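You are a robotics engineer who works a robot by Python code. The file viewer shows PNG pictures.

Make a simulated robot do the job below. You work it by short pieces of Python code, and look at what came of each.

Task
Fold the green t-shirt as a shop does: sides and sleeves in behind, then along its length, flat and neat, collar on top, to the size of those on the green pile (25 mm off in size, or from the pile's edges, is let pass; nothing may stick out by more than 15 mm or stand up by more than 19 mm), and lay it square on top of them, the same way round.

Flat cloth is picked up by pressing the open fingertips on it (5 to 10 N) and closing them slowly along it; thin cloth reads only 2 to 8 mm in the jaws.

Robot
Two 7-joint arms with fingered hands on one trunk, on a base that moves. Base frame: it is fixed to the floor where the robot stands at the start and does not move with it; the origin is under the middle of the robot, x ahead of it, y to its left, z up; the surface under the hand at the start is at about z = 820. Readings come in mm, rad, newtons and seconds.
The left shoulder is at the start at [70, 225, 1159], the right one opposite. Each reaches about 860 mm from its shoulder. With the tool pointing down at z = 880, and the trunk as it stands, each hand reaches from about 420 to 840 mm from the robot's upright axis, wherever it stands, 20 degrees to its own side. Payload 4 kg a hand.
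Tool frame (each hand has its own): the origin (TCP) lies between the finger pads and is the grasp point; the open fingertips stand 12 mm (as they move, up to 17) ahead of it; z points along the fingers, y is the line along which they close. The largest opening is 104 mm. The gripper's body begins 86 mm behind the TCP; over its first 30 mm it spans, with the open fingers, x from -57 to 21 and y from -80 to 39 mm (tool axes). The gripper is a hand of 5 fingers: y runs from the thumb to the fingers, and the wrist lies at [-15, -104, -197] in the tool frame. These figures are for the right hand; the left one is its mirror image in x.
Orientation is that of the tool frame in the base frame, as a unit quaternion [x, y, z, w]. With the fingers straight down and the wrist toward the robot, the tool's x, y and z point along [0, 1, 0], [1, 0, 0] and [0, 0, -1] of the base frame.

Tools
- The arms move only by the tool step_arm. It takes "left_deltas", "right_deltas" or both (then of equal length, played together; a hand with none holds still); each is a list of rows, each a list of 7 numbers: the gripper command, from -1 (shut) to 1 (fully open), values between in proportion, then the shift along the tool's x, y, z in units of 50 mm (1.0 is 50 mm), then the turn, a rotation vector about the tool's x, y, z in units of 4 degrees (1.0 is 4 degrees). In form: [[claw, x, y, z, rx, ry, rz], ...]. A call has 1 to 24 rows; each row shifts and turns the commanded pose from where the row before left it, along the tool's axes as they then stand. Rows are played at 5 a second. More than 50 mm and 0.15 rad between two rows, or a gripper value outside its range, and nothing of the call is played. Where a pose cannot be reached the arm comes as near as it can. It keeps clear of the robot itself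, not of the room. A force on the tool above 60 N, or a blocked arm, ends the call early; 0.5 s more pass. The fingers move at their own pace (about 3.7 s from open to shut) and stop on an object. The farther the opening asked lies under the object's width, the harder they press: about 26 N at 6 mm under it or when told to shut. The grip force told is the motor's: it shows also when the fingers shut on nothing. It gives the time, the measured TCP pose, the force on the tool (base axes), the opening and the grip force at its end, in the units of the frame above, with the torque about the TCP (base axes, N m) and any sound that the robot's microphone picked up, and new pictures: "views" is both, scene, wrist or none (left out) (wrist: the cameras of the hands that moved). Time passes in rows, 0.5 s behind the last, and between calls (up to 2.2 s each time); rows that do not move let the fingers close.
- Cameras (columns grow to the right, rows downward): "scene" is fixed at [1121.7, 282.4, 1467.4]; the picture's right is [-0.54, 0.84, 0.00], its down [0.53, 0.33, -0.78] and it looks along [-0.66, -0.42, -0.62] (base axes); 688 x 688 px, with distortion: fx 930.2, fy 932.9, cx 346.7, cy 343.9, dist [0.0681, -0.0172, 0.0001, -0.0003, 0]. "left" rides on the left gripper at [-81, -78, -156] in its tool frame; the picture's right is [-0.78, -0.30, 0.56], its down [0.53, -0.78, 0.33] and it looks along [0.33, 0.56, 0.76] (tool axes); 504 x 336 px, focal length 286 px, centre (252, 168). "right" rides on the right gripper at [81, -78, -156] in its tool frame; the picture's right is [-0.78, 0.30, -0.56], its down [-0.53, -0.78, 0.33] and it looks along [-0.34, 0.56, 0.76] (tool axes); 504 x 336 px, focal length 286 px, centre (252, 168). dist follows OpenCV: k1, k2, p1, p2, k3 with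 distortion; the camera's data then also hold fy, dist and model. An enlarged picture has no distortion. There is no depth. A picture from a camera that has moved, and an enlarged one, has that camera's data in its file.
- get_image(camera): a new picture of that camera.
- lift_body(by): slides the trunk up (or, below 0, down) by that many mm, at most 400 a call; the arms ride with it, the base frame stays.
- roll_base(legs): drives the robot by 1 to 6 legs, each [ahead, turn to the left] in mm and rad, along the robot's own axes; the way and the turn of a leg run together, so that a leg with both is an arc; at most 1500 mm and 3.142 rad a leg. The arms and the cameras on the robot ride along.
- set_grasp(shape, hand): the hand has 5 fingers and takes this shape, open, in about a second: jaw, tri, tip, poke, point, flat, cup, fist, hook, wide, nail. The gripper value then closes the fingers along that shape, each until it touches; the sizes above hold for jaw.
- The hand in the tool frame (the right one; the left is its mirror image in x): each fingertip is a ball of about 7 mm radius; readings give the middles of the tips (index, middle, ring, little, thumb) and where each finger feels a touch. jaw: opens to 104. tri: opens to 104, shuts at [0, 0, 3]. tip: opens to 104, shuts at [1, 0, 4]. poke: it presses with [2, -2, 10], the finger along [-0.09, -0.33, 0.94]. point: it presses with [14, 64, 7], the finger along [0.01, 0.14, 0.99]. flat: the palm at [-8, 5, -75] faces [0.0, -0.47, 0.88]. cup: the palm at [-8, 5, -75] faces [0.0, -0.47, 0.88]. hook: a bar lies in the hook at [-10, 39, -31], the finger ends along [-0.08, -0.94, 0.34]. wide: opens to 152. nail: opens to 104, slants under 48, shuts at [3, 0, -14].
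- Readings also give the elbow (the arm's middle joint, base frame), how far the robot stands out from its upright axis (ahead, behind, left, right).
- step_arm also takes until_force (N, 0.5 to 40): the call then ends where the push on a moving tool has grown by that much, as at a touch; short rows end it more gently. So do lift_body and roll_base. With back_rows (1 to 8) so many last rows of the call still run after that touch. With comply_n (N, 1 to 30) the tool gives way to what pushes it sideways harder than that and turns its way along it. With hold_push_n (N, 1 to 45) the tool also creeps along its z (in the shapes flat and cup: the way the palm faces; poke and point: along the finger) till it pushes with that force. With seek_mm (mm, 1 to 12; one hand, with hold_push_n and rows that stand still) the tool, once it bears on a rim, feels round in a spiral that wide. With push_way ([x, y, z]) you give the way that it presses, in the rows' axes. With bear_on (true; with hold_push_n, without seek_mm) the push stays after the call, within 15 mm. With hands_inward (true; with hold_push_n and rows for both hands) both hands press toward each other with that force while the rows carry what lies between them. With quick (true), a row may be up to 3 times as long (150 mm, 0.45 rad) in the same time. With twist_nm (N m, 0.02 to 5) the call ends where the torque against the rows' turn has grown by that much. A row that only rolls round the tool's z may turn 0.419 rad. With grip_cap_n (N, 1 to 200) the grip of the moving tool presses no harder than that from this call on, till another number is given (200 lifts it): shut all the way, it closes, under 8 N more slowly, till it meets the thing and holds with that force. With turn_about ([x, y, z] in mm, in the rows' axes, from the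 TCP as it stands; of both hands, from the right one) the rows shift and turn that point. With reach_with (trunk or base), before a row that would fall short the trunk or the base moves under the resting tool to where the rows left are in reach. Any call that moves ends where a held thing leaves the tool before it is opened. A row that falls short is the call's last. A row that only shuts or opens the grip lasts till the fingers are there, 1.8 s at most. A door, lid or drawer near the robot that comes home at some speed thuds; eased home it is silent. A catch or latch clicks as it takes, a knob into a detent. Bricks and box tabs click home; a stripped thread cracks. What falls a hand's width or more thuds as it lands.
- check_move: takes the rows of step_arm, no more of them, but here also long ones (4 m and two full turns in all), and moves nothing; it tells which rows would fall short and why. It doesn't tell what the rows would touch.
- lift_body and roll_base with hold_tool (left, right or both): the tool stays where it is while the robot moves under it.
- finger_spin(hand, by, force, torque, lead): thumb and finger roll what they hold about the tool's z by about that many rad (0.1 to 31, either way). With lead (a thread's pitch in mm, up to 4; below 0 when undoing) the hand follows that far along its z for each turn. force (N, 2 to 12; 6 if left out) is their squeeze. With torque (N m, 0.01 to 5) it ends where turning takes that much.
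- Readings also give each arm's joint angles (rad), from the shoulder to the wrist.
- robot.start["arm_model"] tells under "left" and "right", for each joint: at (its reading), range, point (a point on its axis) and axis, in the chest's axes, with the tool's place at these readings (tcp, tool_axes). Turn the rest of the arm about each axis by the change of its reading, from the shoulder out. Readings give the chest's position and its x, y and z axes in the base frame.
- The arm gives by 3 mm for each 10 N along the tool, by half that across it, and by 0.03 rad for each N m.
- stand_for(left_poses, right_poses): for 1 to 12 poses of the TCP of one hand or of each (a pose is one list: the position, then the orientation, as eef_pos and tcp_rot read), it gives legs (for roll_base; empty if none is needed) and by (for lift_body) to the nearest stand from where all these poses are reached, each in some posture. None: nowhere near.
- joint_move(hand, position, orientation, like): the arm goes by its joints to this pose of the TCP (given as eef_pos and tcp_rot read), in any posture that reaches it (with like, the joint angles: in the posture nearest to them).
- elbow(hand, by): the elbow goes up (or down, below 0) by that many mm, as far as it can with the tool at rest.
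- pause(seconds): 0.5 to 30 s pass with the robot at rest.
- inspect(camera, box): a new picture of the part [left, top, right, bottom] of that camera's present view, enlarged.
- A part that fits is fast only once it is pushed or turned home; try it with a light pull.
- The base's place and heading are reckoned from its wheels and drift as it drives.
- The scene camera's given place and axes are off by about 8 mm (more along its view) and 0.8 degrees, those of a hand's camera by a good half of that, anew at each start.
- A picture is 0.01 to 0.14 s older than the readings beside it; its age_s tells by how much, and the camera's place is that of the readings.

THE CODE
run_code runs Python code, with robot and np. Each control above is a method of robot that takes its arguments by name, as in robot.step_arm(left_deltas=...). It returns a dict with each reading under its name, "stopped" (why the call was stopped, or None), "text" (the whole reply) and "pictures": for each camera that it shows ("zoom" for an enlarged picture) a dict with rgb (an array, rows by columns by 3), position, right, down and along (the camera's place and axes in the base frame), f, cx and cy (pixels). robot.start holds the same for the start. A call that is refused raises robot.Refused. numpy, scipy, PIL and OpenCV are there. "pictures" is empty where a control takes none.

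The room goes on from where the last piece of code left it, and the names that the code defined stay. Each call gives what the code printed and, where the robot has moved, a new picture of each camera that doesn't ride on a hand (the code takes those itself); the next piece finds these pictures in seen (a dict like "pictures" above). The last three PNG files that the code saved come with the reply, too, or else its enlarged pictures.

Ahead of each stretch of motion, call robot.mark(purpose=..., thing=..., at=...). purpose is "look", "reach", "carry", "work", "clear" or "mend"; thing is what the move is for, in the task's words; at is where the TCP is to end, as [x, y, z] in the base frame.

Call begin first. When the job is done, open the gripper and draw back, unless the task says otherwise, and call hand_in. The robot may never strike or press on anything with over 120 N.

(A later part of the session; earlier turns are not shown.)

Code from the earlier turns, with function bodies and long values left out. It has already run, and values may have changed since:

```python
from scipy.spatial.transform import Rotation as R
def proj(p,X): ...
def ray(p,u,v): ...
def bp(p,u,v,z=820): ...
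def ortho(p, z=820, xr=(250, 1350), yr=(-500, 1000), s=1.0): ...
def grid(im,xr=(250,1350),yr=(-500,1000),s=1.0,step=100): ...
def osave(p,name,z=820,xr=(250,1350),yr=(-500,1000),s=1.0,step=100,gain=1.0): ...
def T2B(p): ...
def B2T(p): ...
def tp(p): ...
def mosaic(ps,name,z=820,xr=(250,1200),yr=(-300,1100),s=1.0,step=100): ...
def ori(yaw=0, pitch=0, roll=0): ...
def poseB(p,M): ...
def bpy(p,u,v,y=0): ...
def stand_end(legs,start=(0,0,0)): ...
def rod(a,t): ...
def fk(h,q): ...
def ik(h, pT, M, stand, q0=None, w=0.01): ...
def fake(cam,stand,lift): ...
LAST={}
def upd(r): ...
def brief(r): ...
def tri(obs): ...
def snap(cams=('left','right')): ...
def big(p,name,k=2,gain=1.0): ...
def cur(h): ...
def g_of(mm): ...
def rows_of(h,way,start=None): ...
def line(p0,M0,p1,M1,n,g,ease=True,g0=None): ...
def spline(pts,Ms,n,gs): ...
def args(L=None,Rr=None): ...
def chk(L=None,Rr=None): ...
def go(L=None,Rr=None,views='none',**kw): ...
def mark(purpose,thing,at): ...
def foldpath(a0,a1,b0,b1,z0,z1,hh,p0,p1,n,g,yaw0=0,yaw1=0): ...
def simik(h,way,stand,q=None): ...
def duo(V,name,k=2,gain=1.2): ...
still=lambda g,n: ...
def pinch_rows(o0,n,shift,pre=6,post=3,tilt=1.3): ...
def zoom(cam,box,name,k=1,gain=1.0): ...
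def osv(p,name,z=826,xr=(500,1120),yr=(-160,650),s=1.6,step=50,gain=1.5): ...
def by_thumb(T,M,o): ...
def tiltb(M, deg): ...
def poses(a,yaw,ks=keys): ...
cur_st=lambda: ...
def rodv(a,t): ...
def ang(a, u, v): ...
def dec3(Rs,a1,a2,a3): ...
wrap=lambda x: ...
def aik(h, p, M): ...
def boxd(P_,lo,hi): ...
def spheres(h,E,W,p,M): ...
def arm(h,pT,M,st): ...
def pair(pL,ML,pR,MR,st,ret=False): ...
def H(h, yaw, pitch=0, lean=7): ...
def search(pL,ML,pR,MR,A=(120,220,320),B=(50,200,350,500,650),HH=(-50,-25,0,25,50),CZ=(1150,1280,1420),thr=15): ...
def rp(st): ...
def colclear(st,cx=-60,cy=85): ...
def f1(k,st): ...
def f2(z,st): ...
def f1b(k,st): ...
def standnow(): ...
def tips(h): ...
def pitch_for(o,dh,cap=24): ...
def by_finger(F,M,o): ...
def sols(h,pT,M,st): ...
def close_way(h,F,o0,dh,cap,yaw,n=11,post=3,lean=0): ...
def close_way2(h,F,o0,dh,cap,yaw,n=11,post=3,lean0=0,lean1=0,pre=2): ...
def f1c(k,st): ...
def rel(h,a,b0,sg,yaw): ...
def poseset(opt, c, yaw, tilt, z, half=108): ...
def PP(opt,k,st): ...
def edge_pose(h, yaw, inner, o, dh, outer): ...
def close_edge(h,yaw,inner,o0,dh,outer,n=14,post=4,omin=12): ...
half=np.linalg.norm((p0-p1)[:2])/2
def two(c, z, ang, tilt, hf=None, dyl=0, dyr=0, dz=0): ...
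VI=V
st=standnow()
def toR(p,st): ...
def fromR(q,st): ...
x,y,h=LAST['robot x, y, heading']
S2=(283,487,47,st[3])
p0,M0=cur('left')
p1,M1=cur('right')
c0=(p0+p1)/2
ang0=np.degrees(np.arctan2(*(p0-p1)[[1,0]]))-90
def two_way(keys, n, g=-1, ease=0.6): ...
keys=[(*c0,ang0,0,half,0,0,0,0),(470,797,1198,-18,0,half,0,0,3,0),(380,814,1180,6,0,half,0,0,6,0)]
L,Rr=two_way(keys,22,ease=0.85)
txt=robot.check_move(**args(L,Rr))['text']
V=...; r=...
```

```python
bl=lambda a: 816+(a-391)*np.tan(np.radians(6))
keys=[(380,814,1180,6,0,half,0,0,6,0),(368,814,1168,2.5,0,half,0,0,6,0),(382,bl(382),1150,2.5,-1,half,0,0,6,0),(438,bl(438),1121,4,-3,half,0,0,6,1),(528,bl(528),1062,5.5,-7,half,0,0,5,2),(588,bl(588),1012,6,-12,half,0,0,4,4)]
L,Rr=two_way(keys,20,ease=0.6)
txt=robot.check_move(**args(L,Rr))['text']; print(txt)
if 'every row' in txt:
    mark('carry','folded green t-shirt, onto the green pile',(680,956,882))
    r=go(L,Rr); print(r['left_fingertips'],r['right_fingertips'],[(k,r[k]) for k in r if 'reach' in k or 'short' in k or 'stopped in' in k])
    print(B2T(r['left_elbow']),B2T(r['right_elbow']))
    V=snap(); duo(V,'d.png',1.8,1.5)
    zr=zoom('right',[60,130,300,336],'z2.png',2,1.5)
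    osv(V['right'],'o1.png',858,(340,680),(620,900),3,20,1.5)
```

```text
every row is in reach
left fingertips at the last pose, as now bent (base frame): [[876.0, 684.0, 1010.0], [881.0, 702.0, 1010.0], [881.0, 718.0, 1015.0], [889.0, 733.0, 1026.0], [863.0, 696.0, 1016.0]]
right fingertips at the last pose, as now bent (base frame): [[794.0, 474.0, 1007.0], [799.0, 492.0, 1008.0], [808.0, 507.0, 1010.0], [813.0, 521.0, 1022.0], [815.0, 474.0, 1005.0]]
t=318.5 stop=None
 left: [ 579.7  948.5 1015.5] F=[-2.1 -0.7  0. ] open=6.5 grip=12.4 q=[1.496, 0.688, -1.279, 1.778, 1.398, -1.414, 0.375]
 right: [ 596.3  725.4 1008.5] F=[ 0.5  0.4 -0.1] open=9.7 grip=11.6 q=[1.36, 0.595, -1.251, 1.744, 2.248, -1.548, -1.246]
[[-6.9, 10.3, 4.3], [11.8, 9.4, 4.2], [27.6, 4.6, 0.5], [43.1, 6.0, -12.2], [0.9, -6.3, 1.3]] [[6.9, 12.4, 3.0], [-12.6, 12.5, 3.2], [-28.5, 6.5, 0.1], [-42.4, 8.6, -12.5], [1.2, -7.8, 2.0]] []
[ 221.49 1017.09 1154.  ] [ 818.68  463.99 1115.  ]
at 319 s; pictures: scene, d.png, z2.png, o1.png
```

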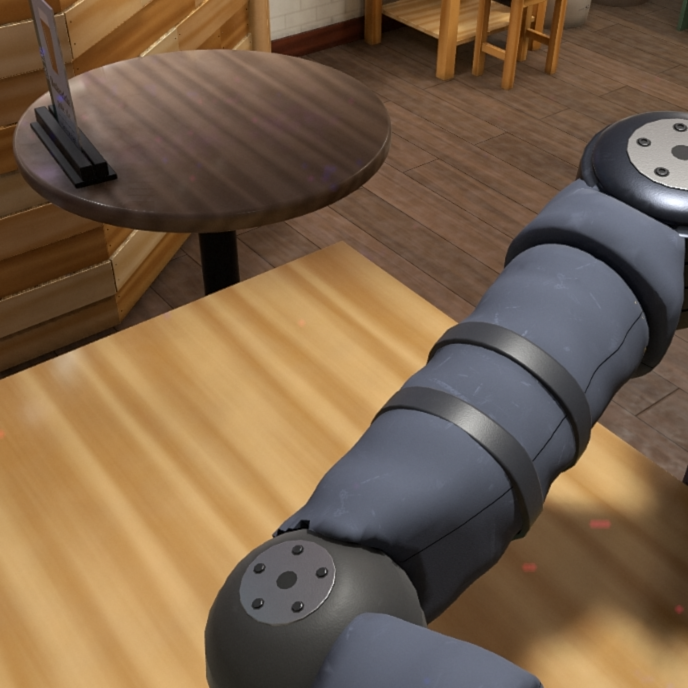

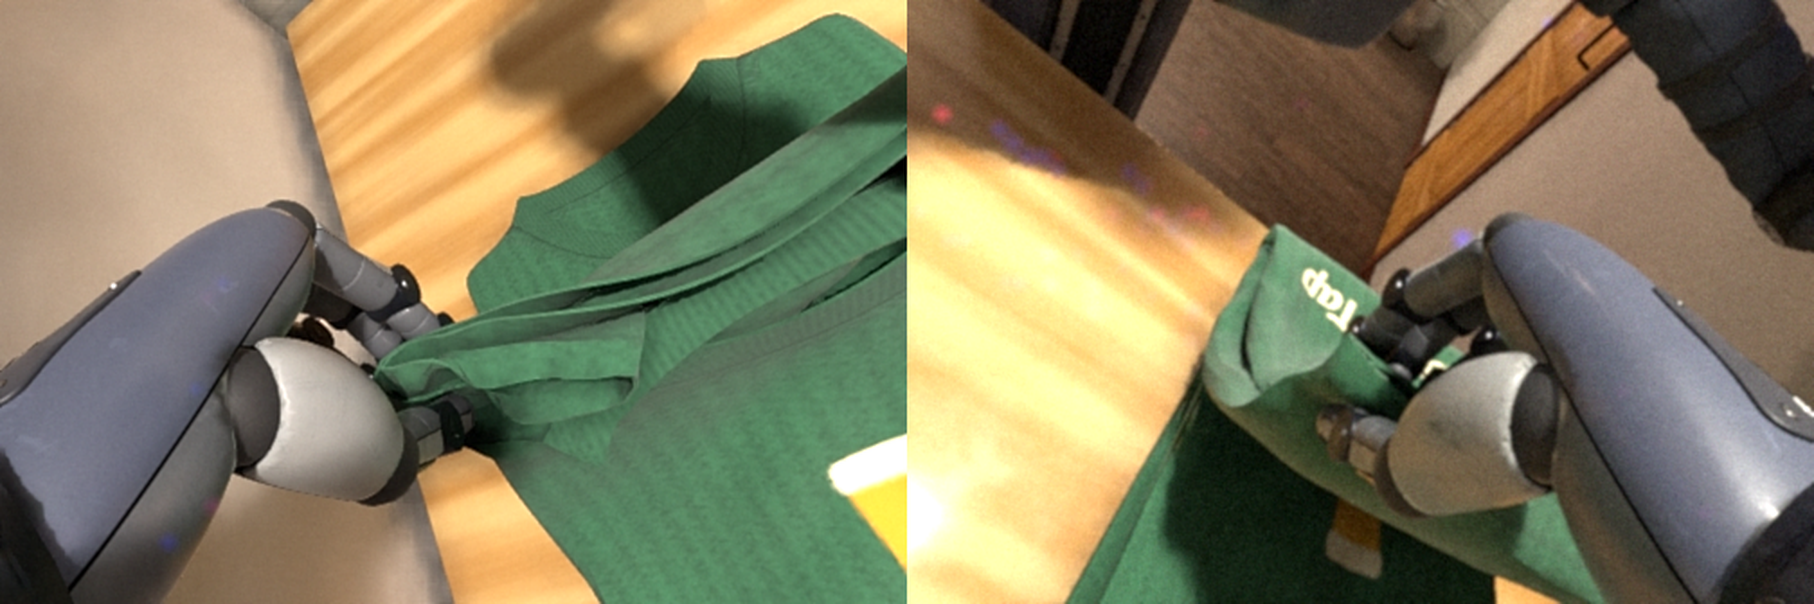

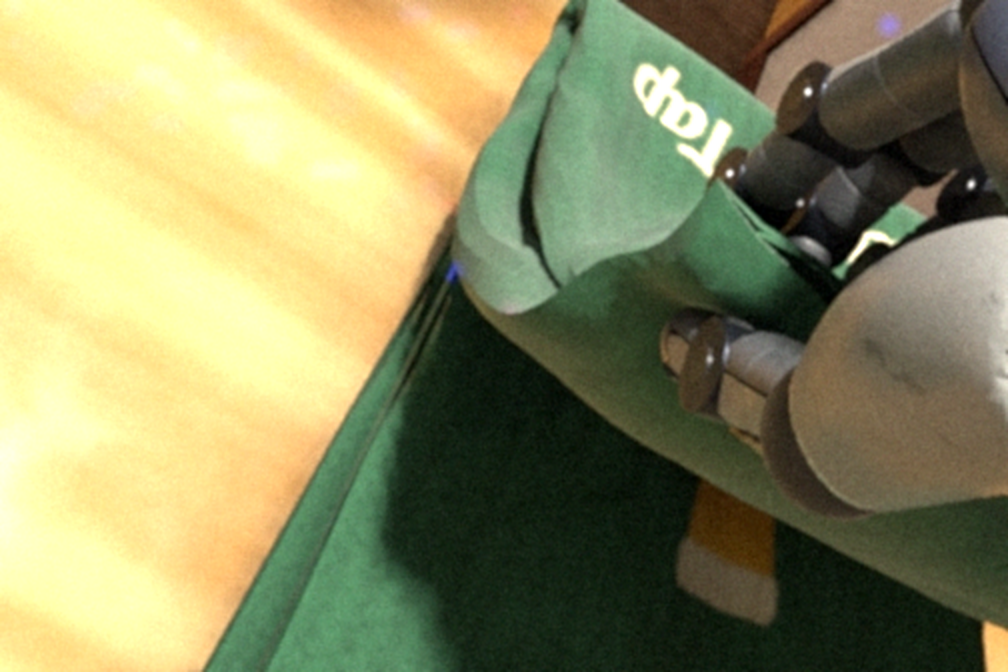

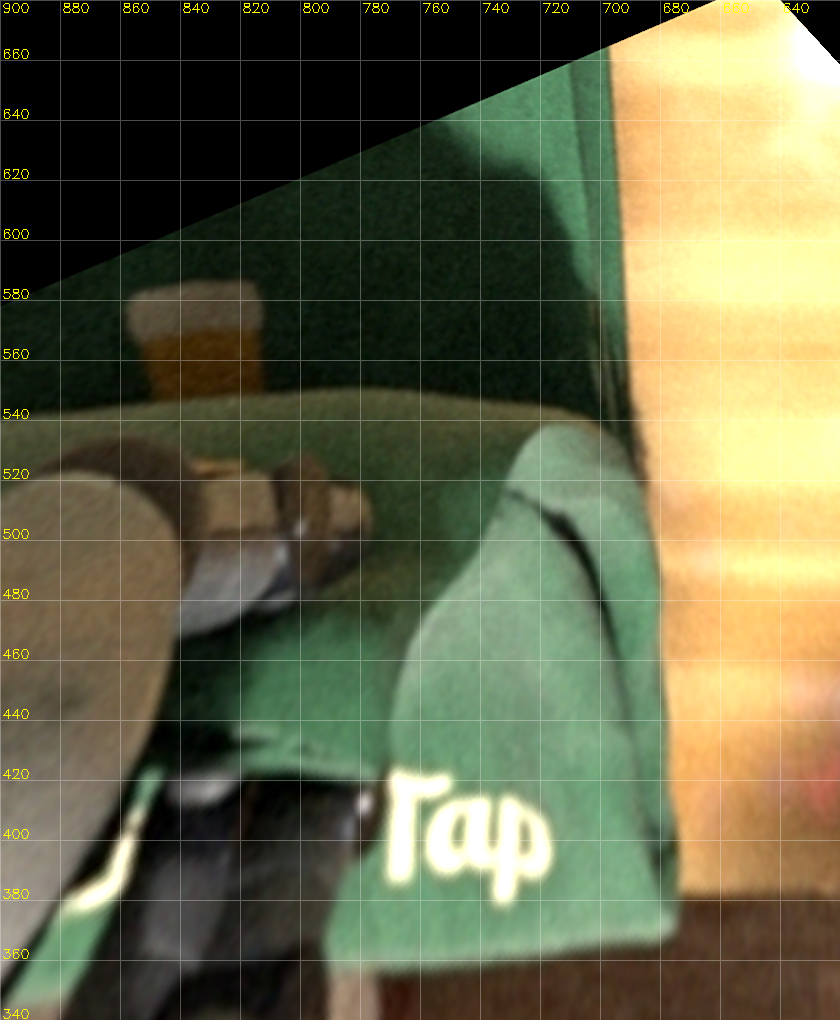

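```python
VJ=V
print('cams',np.round(B2T(V['left']['position'])),np.round(B2T(V['right']['position'])))
zl=zoom('left',[240,130,504,336],'z1.png',2,1.6)
# foam of the glass in the hanging picture: two ends, 46 mm apart on the pile's print
for zz in (1120,1100,1080,1060,1040,1020):
    a=B2T(bp(VI['left'],790/1.8,398/1.8,zz)); b=B2T(bp(VI['left'],893/1.8,348/1.8,zz)); print(zz,np.round(a),np.round(b),round(np.linalg.norm(a-b)))
osv(zr,'o2.png',875,(360,600),(640,860),4,20,1.4)
osv(V['left'],'o1.png',850,(560,800),(660,1040),2.8,20,1.4)
```

```text
cams [ 545.  863. 1185.] [ 712.  656. 1146.]
1120 [ 700.  513. 1120.] [ 663.  507. 1120.] 38
1100 [ 699.  509. 1100.] [ 659.  503. 1100.] 41
1080 [ 699.  505. 1080.] [ 655.  498. 1080.] 44
1060 [ 698.  501. 1060.] [ 651.  494. 1060.] 47
1040 [ 698.  497. 1040.] [ 648.  490. 1040.] 50
1020 [ 697.  493. 1020.] [ 644.  486. 1020.] 54
at 319 s; pictures: z1.png, o2.png, o1.png
```

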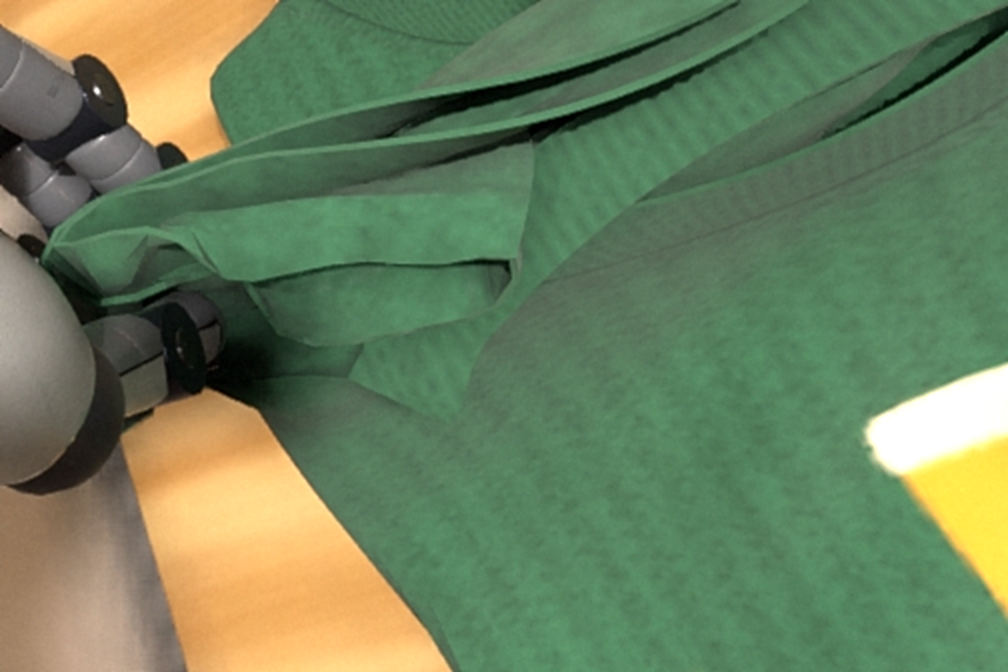

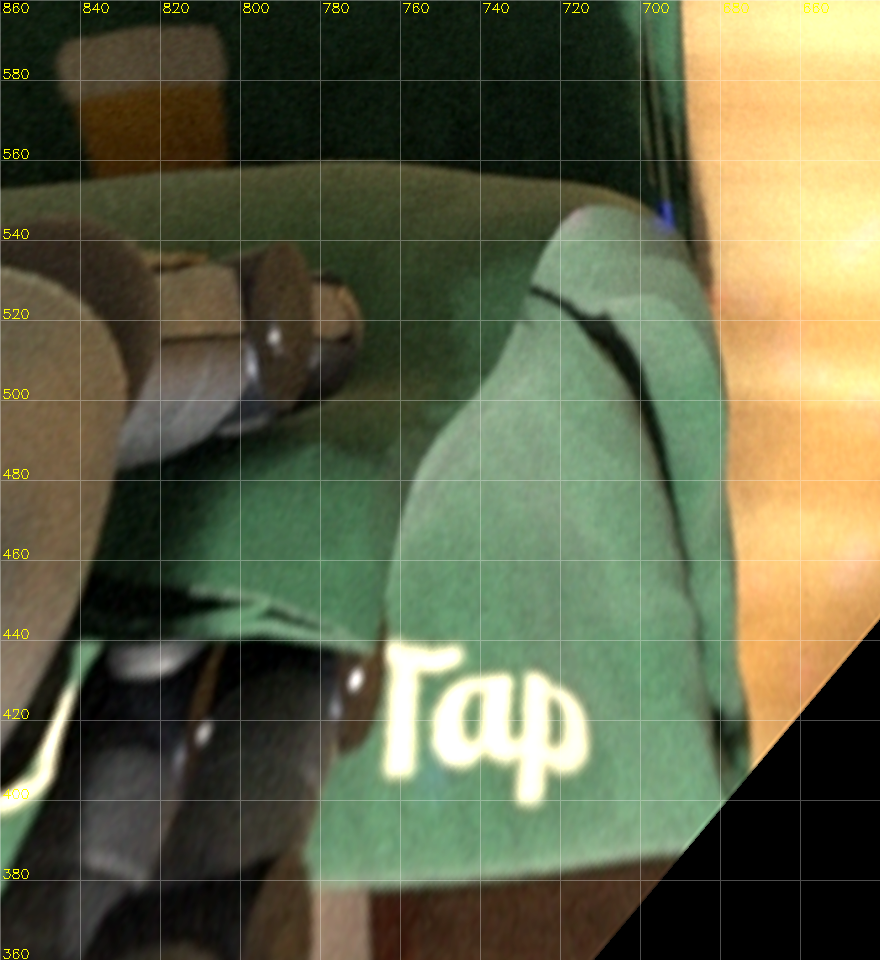

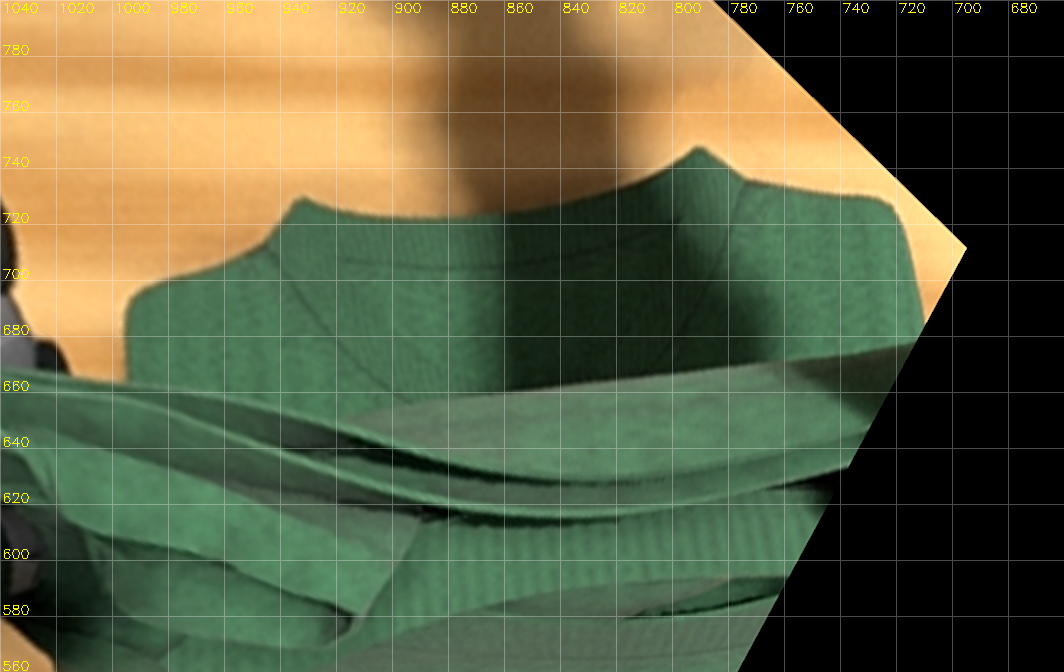

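```python
keys=[(588,bl(588),1012,6,-12,half,0,0,4,4),(642,bl(642)+1,964,6,-18,half,0,0,2,4),(684,bl(684)+1,918,6,-26,half,0,0,1,4),(702,bl(702)+1,890,6,-31,half,0,0,0,4)]
L,Rr=two_way(keys,13,ease=0.7)
txt=robot.check_move(**args(L,Rr))['text']; print(txt)
if 'every row' in txt:
    mark('carry','folded green t-shirt, onto the green pile',L[-1][0])
    r=go(L,Rr); print(r['left_fingertips'],r['right_fingertips'],[(k,r[k]) for k in r if 'reach' in k or 'short' in k or 'stopped in' in k])
    print(B2T(r['left_elbow']),B2T(r['right_elbow']))
    V=snap(); duo(V,'d.png',1.8,1.5)
    zr=zoom('right',[100,40,400,336],'z2.png',2,1.5)
    zl=zoom('left',[220,100,504,336],'z1.png',2,1.5)
```

```text
every row is in reach
left fingertips at the last pose, as now bent (base frame): [[985.0, 657.0, 881.0], [989.0, 674.0, 881.0], [991.0, 690.0, 888.0], [1002.0, 704.0, 897.0], [974.0, 668.0, 893.0]]
right fingertips at the last pose, as now bent (base frame): [[905.0, 448.0, 892.0], [911.0, 466.0, 893.0], [920.0, 480.0, 893.0], [928.0, 494.0, 905.0], [924.0, 448.0, 884.0]]
t=321.9 stop=None
 left: [693.6 960.6 890.2] F=[ 0.1 -0.1  0.9] open=6.4 grip=12.0 q=[1.426, 0.091, -1.452, 0.829, 1.389, -1.449, 0.024]
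 right: [708.3 738.7 890.1] F=[-1.6 -0.8  1.5] open=9.6 grip=11.7 q=[1.143, 0.487, -1.264, 1.004, 2.328, -1.876, -1.84]
[[-7.1, 9.6, 3.6], [11.1, 9.7, 2.7], [27.6, 4.6, 0.5], [43.1, 6.0, -12.2], [1.1, -7.5, 2.3]] [[6.1, 11.6, 4.5], [-12.6, 12.5, 3.2], [-28.5, 6.5, 0.1], [-42.4, 8.6, -12.5], [1.2, -7.8, 2.0]] []
[ 397.77  933.33 1123.  ] [ 793.47  483.54 1049.  ]
at 325 s; pictures: scene, d.png, z2.png, z1.png
```

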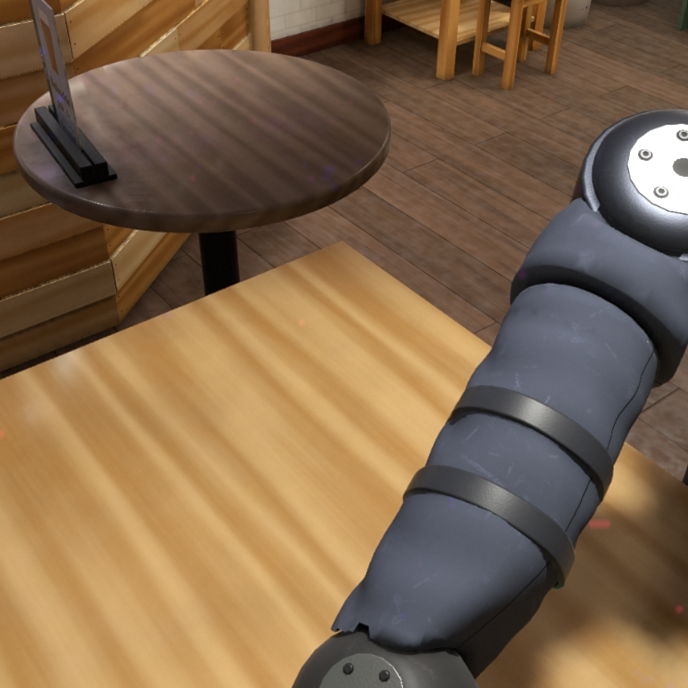

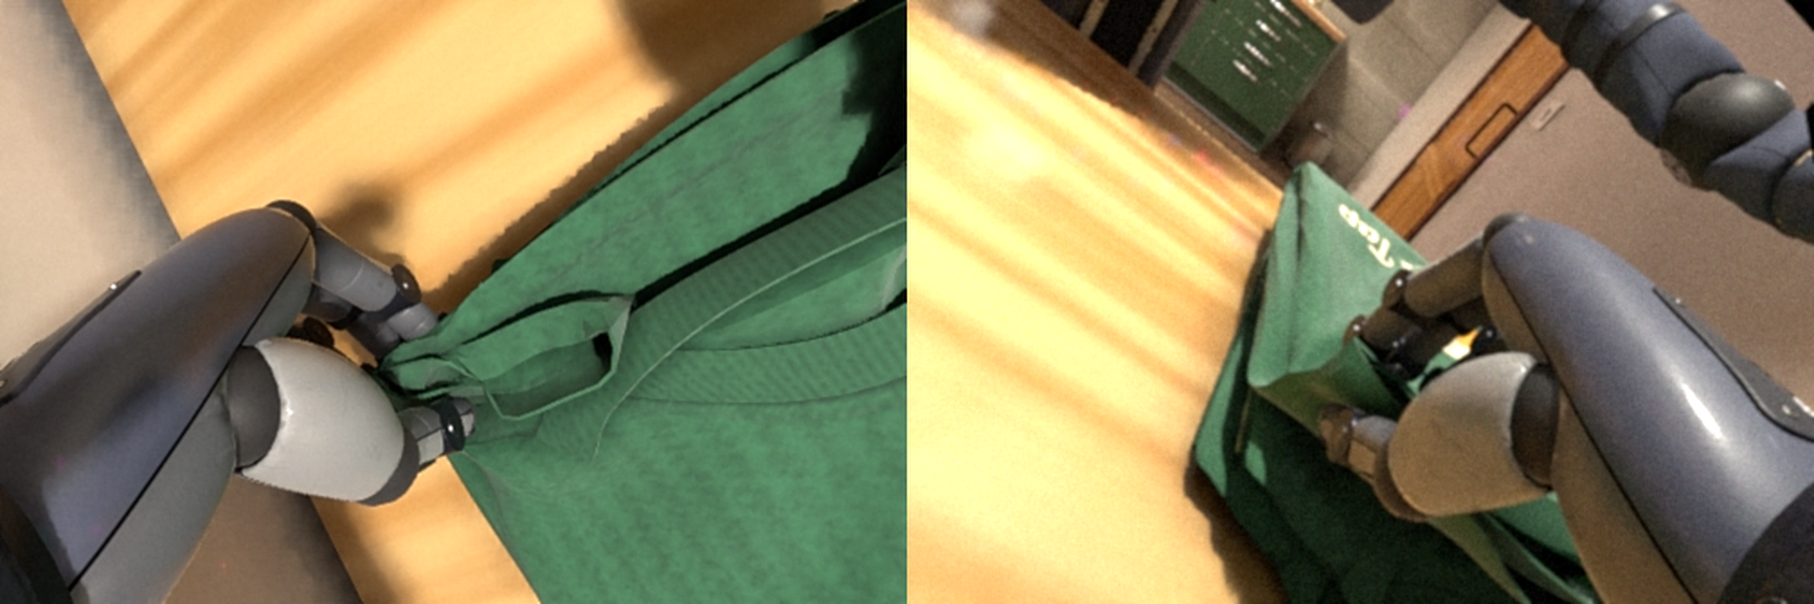

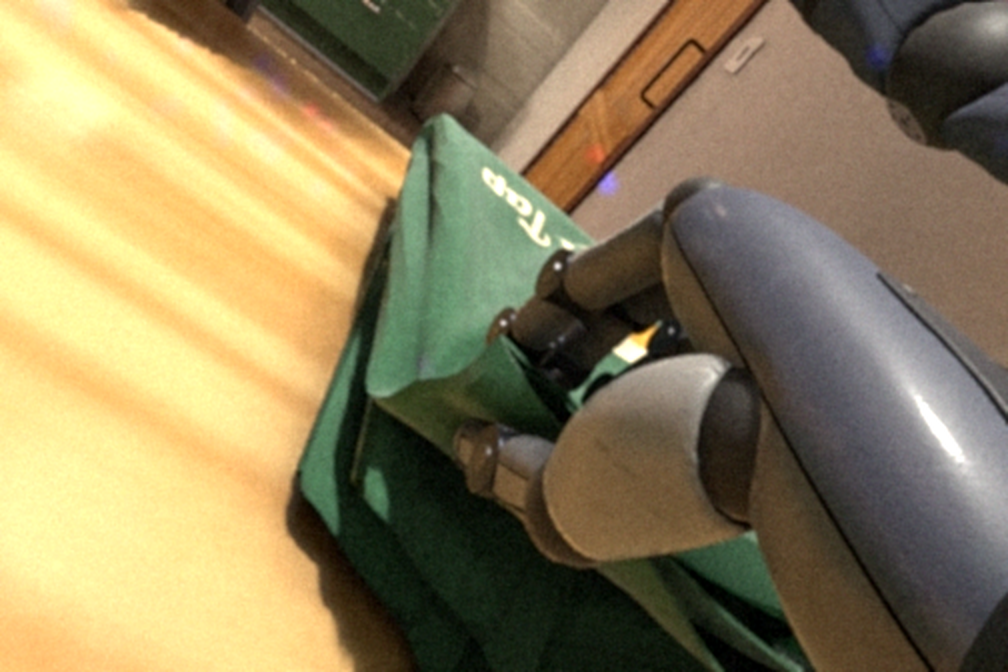

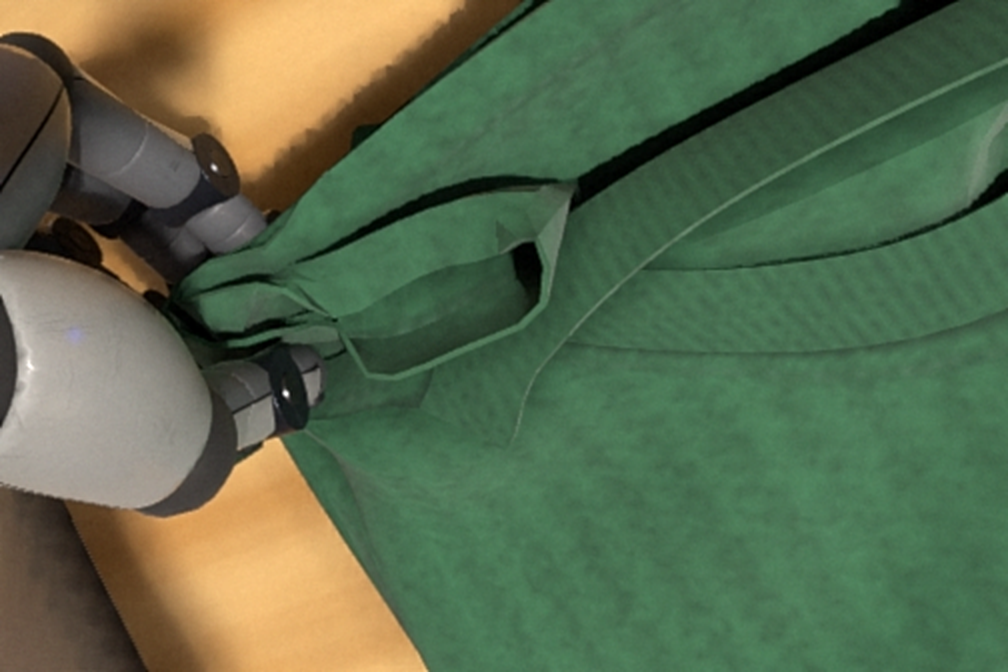

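```python
VK=V
print('cams',np.round(B2T(V['left']['position'])),np.round(B2T(V['right']['position'])))
osv(V['left'],'o1.png',872,(600,800),(700,1020),3.4,20,1.5)
osv(V['right'],'o2.png',872,(340,780),(660,920),2.4,20,1.6)
def tri2(p,u,v,q,u2,v2): return tri([(p,u,v),(q,u2,v2)])
# the 'p' of the print and the fold's right corner, seen from the last two poses
print('p',tri2(VJ['right'],(1306-907)/1.8,276/1.8,V['right'],(1343-907)/1.8,210/1.8))
print('corner',tri2(VJ['right'],(1277-907)/1.8,226/1.8,V['right'],(1308-907)/1.8,162/1.8))
zr2=zoom('right',[230,240,420,336],'z2.png',2,2.6)
```

```text
cams [ 716.  881. 1064.] [864. 673. 984.]
p (array([398.4, 722.8, 858.1]), [3.8, 3.8])
corner (array([385.7, 675.4, 869.7]), [0.1, 0.1])
at 328 s; pictures: o1.png, o2.png, z2.png
```

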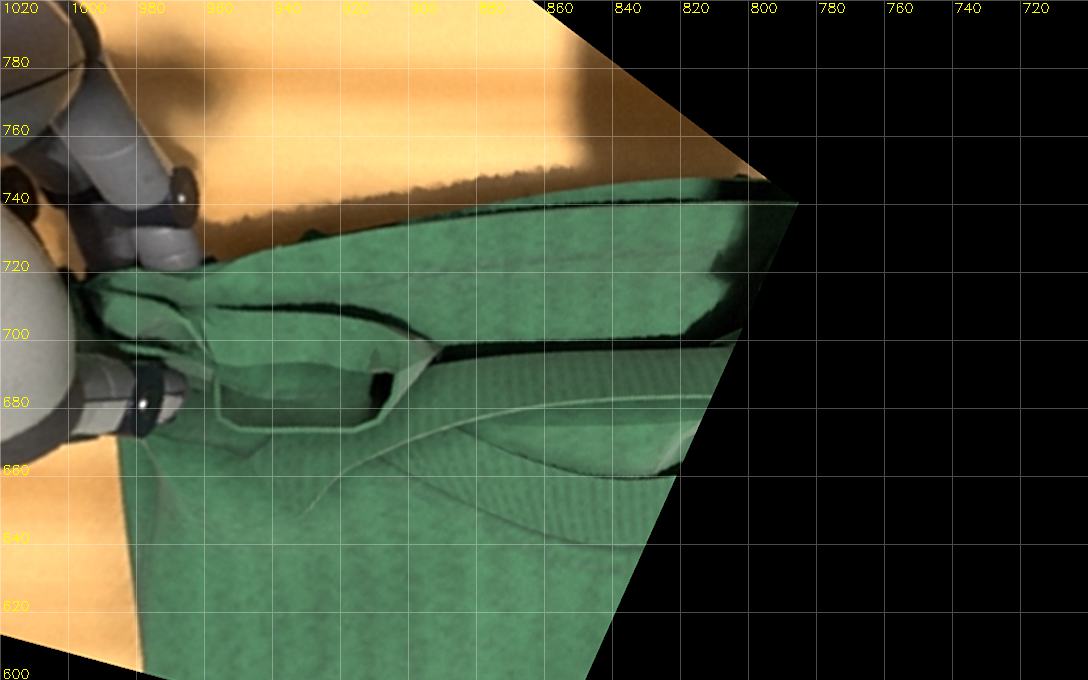

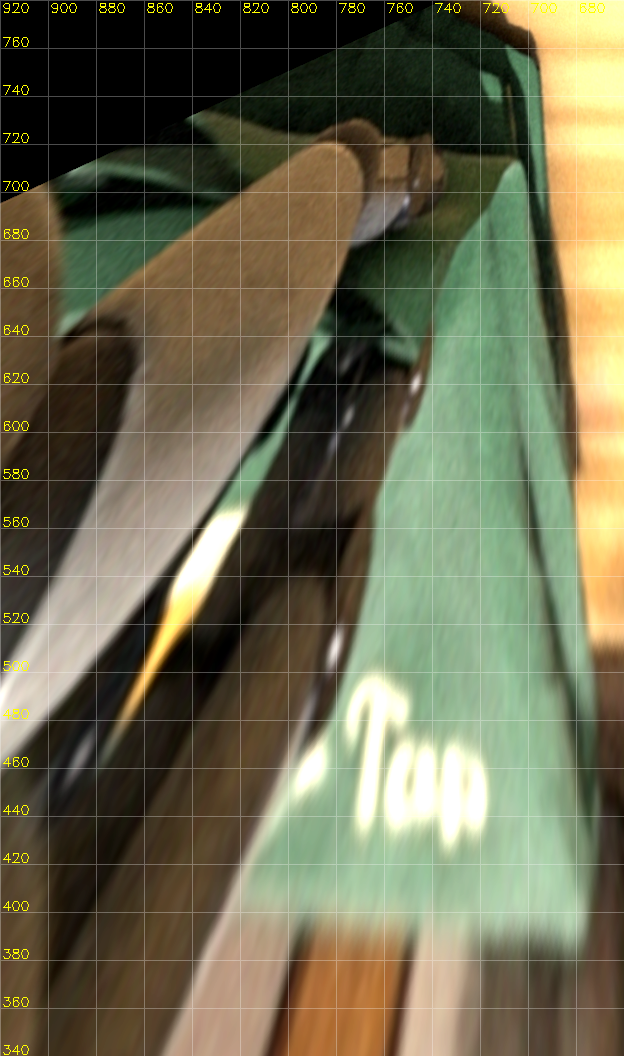

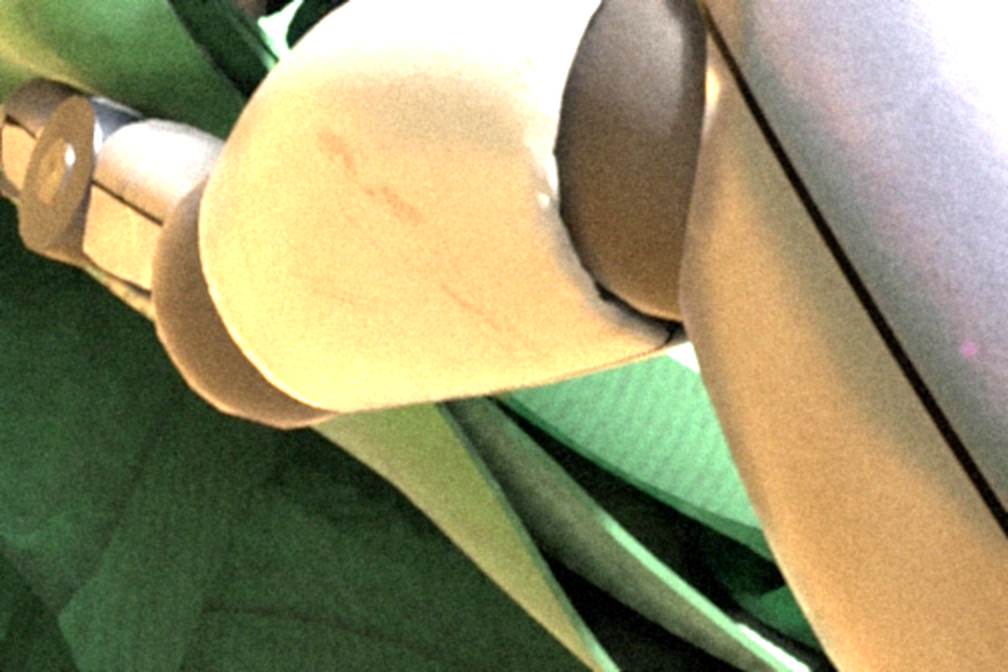

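```python
zoom('left',[200,170,300,270],'z1.png',2,1.9)
zoom('right',[215,165,315,265],'z2.png',2,2.2)
st=standnow()
for k in [((345,811),3,0,1172),((335,810),3,0,1172),((362,813),3,0,1143),((675,846),6,-31,888),((675,846),6,0,880),((705,849),6,0,885),((705,849),6,-25,885)]:
    print(k,int(pair(*poseset('B',*k,half=111),st)))
print(tips('left'),tips('right'))
```

```text
((345, 811), 3, 0, 1172) 52
((335, 810), 3, 0, 1172) 46
((362, 813), 3, 0, 1143) 65
((675, 846), 6, -31, 888) 87
((675, 846), 6, 0, 880) 91
((705, 849), 6, 0, 885) 81
((705, 849), 6, -25, 885) 84
[[ 700.6  954.2  882.1]
 [ 699.3  972.4  882.9]
 [ 694.4  988.5  887.4]
 [ 700.6 1004.7  897.6]
 [ 685.9  961.   892.1]] [[696.7 731.3 892.2]
 [694.7 749.9 893.9]
 [699.7 766.4 893.5]
 [703.  780.7 905.4]
 [714.  738.1 884.3]]
at 329 s; pictures: z1.png, z2.png
```

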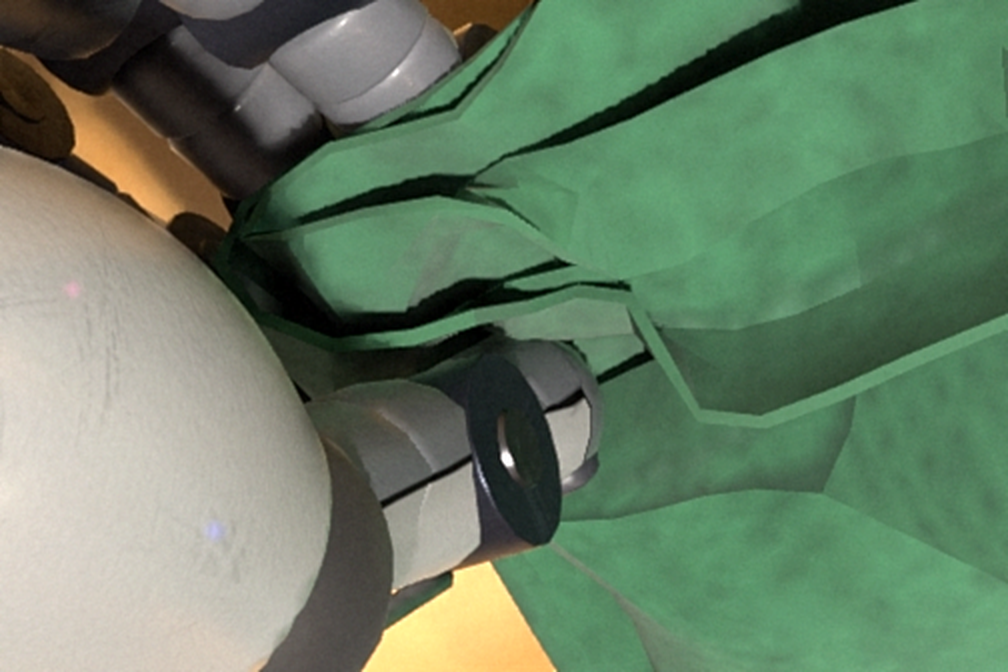

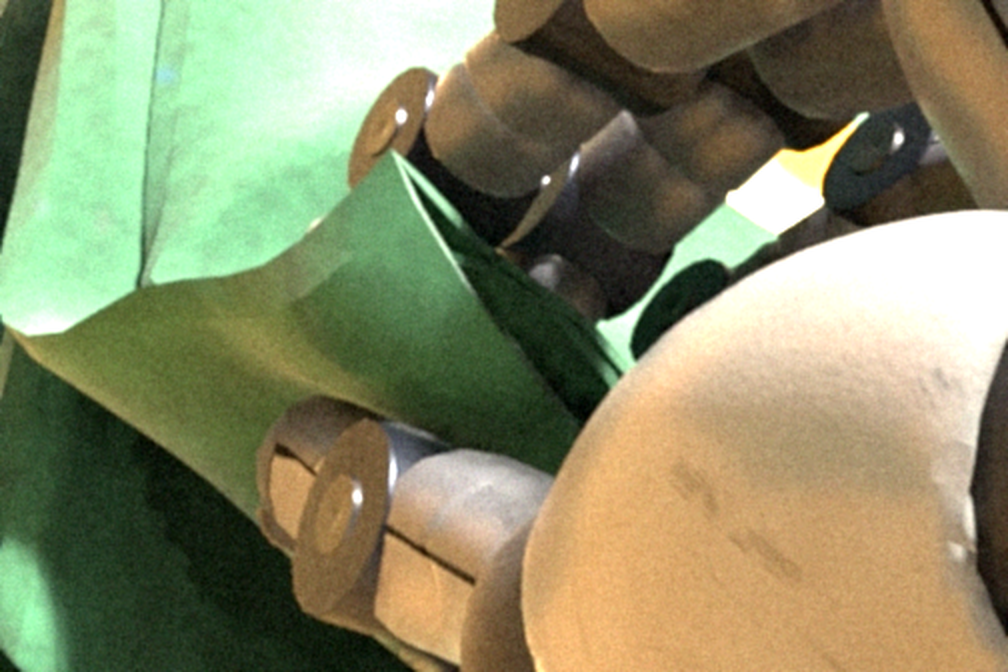

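```python
def near_pose(h,N,o,dh,yaw=6):
    # N: centre of the tip nearer to the robot; dh: how much lower the far tip is
    s=o+15.5; dz=np.interp(s,[16,25,35,55],[2.0,1.6,1.2,0.9])
    if h=='left':
        p=-np.degrees(np.arcsin(np.clip((dh-dz)/s,-.6,.6))); M=H(h,yaw,p,0); return by_thumb(N,M,o),M
    p=np.degrees(np.arcsin(np.clip((dh+dz)/s,-.6,.6))); M=H(h,yaw+180,p,0); return by_finger(N,M,o),M
NL=np.array([686,960.5,892.]); NR=np.array([696,737.5,893.])
sched=[(4,9,0),(8,10,1),(13,10,2),(18,10,3),(23,9,4),(28,8,5),(33,7,6),(38,6,7),(43,5,7.5),(48,4,8),(50,4,8),(50,4,8)]
L=[(*near_pose('left',NL-[0,0,d],o,dh),g_of(o)) for o,dh,d in sched]
Rr=[(*near_pose('right',NR-[0,0,d],o,dh),g_of(o)) for o,dh,d in sched]
print(np.round(L[0][0],1),np.round(cur('left')[0],1),np.round(Rr[0][0],1),np.round(cur('right')[0],1))
txt=robot.check_move(**args(L,Rr))['text']; print(txt)
if 'every row' in txt:
    mark('work','green t-shirt on the pile, hem and collar',L[-1][0])
    r=go(L,Rr); print(tips('left'),tips('right'),[(k,r[k]) for k in r if 'reach' in k or 'short' in k or 'stopped in' in k])
    V=snap(); duo(V,'d.png',1.8,1.5)
    zl=zoom('left',[190,100,474,336],'z1.png',2,1.5)
    zr=zoom('right',[150,130,400,336],'z2.png',2,1.8)
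```

```text
[696.3 961.6 891. ] [693.6 960.6 890.2] [706.1 738.6 890.3] [708.3 738.7 890.1]
every row is in reach
left fingertips at the last pose, as now bent (base frame): [[1012.0, 651.0, 881.0], [1018.0, 668.0, 882.0], [1017.0, 685.0, 885.0], [1022.0, 700.0, 897.0], [999.0, 662.0, 883.0]]
right fingertips at the last pose, as now bent (base frame): [[925.0, 444.0, 882.0], [930.0, 461.0, 883.0], [939.0, 476.0, 886.0], [941.0, 491.0, 898.0], [946.0, 443.0, 883.0]]
Traceback (most recent call last):
  File "code119", line 15, in <module>
    r=go(L,Rr); print(tips('left'),tips('right'),[(k,r[k]) for k in r if 'reach' in k or 'short' in k or 'stopped in' in k])
  File "code12", line 35, in go
    r=upd(robot.step_arm(**args(L,Rr),views=views,**kw)); brief(r); return r
          ~~~~~~~~~~~~~~^^^^^^^^^^^^^^^^^^^^^^^^^^^^^^^
Refused: row 1 steps farther than a row can; nothing moved
at 329 s; pictures: scene
```

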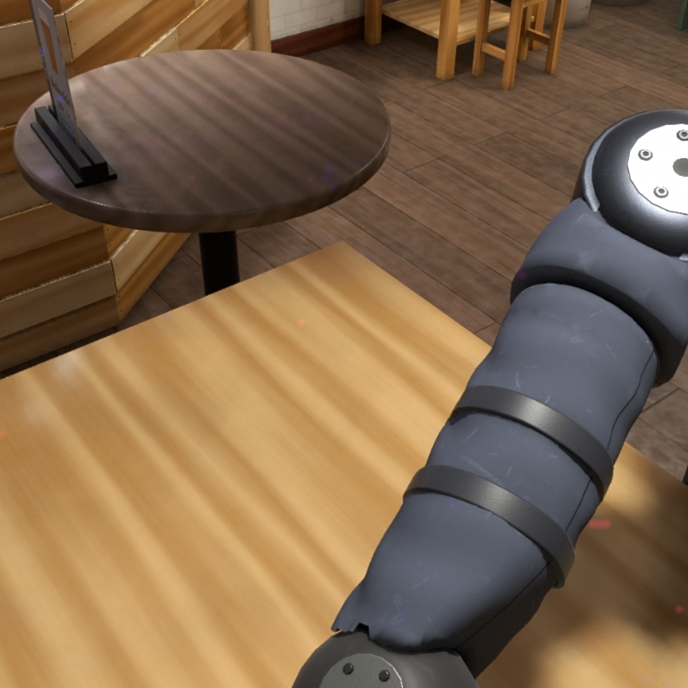

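```python
def near_pose2(h,N,o,t,yaw=6):
    # t>0: fingers point toward the robot
    if h=='left': M=H(h,yaw,-t,0); return by_thumb(N,M,o),M
    M=H(h,yaw+180,t,0); return by_finger(N,M,o),M
sched=[(4,30,0),(8,27,1),(13,23,2),(18,19,3),(23,15,4),(28,12,5),(33,9.5,6),(38,7.5,7),(43,5.5,7.5),(48,4,8),(50,3.5,8),(50,3.5,8)]
L=[(*near_pose2('left',NL-[0,0,d],o,t),g_of(o)) for o,t,d in sched]
Rr=[(*near_pose2('right',NR-[0,0,d],o,t+min(1.5,30-t)),g_of(o)) for o,t,d in sched]
txt=robot.check_move(**args(L,Rr))['text']; print(txt)
if 'every row' in txt:
    mark('work','green t-shirt on the pile, hem and collar',L[-1][0])
    r=go(L,Rr); print(tips('left'),tips('right'),[(k,r[k]) for k in r if 'reach' in k or 'short' in k or 'stopped in' in k])
    V=snap(); duo(V,'d.png',1.8,1.5)
    zl=zoom('left',[190,100,474,336],'z1.png',2,1.5)
    zr=zoom('right',[150,130,400,336],'z2.png',2,1.8)
```

```text
every row is in reach
left fingertips at the last pose, as now bent (base frame): [[1012.0, 651.0, 880.0], [1018.0, 668.0, 881.0], [1017.0, 685.0, 884.0], [1022.0, 700.0, 896.0], [999.0, 663.0, 883.0]]
right fingertips at the last pose, as now bent (base frame): [[925.0, 444.0, 882.0], [930.0, 461.0, 883.0], [939.0, 476.0, 886.0], [942.0, 491.0, 898.0], [946.0, 443.0, 882.0]]
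t=331.5 stop=None
 left: [719.1 964.6 884.8] F=[-0.9  0.6  1.1] open=48.8 grip=0.0 q=[1.325, 0.372, -1.412, 1.297, 1.204, -1.005, 0.236]
 right: [729.3 741.2 885.3] F=[0.  1.1 0.1] open=49.0 grip=0.0 q=[1.26, 0.59, -1.349, 1.328, 2.037, -1.66, -1.695]
[[ 750.6  962.   878.4]
 [ 750.1  978.7  878.6]
 [ 747.8  995.7  882.8]
 [ 750.7 1011.1  894.4]
 [ 687.4  961.8  884.3]] [[697.5 732.9 883.7]
 [695.4 748.9 884.2]
 [694.6 765.9 888.2]
 [691.4 780.6 900.5]
 [760.4 744.8 878.7]] []
at 332 s; pictures: scene, d.png, z1.png, z2.png
```

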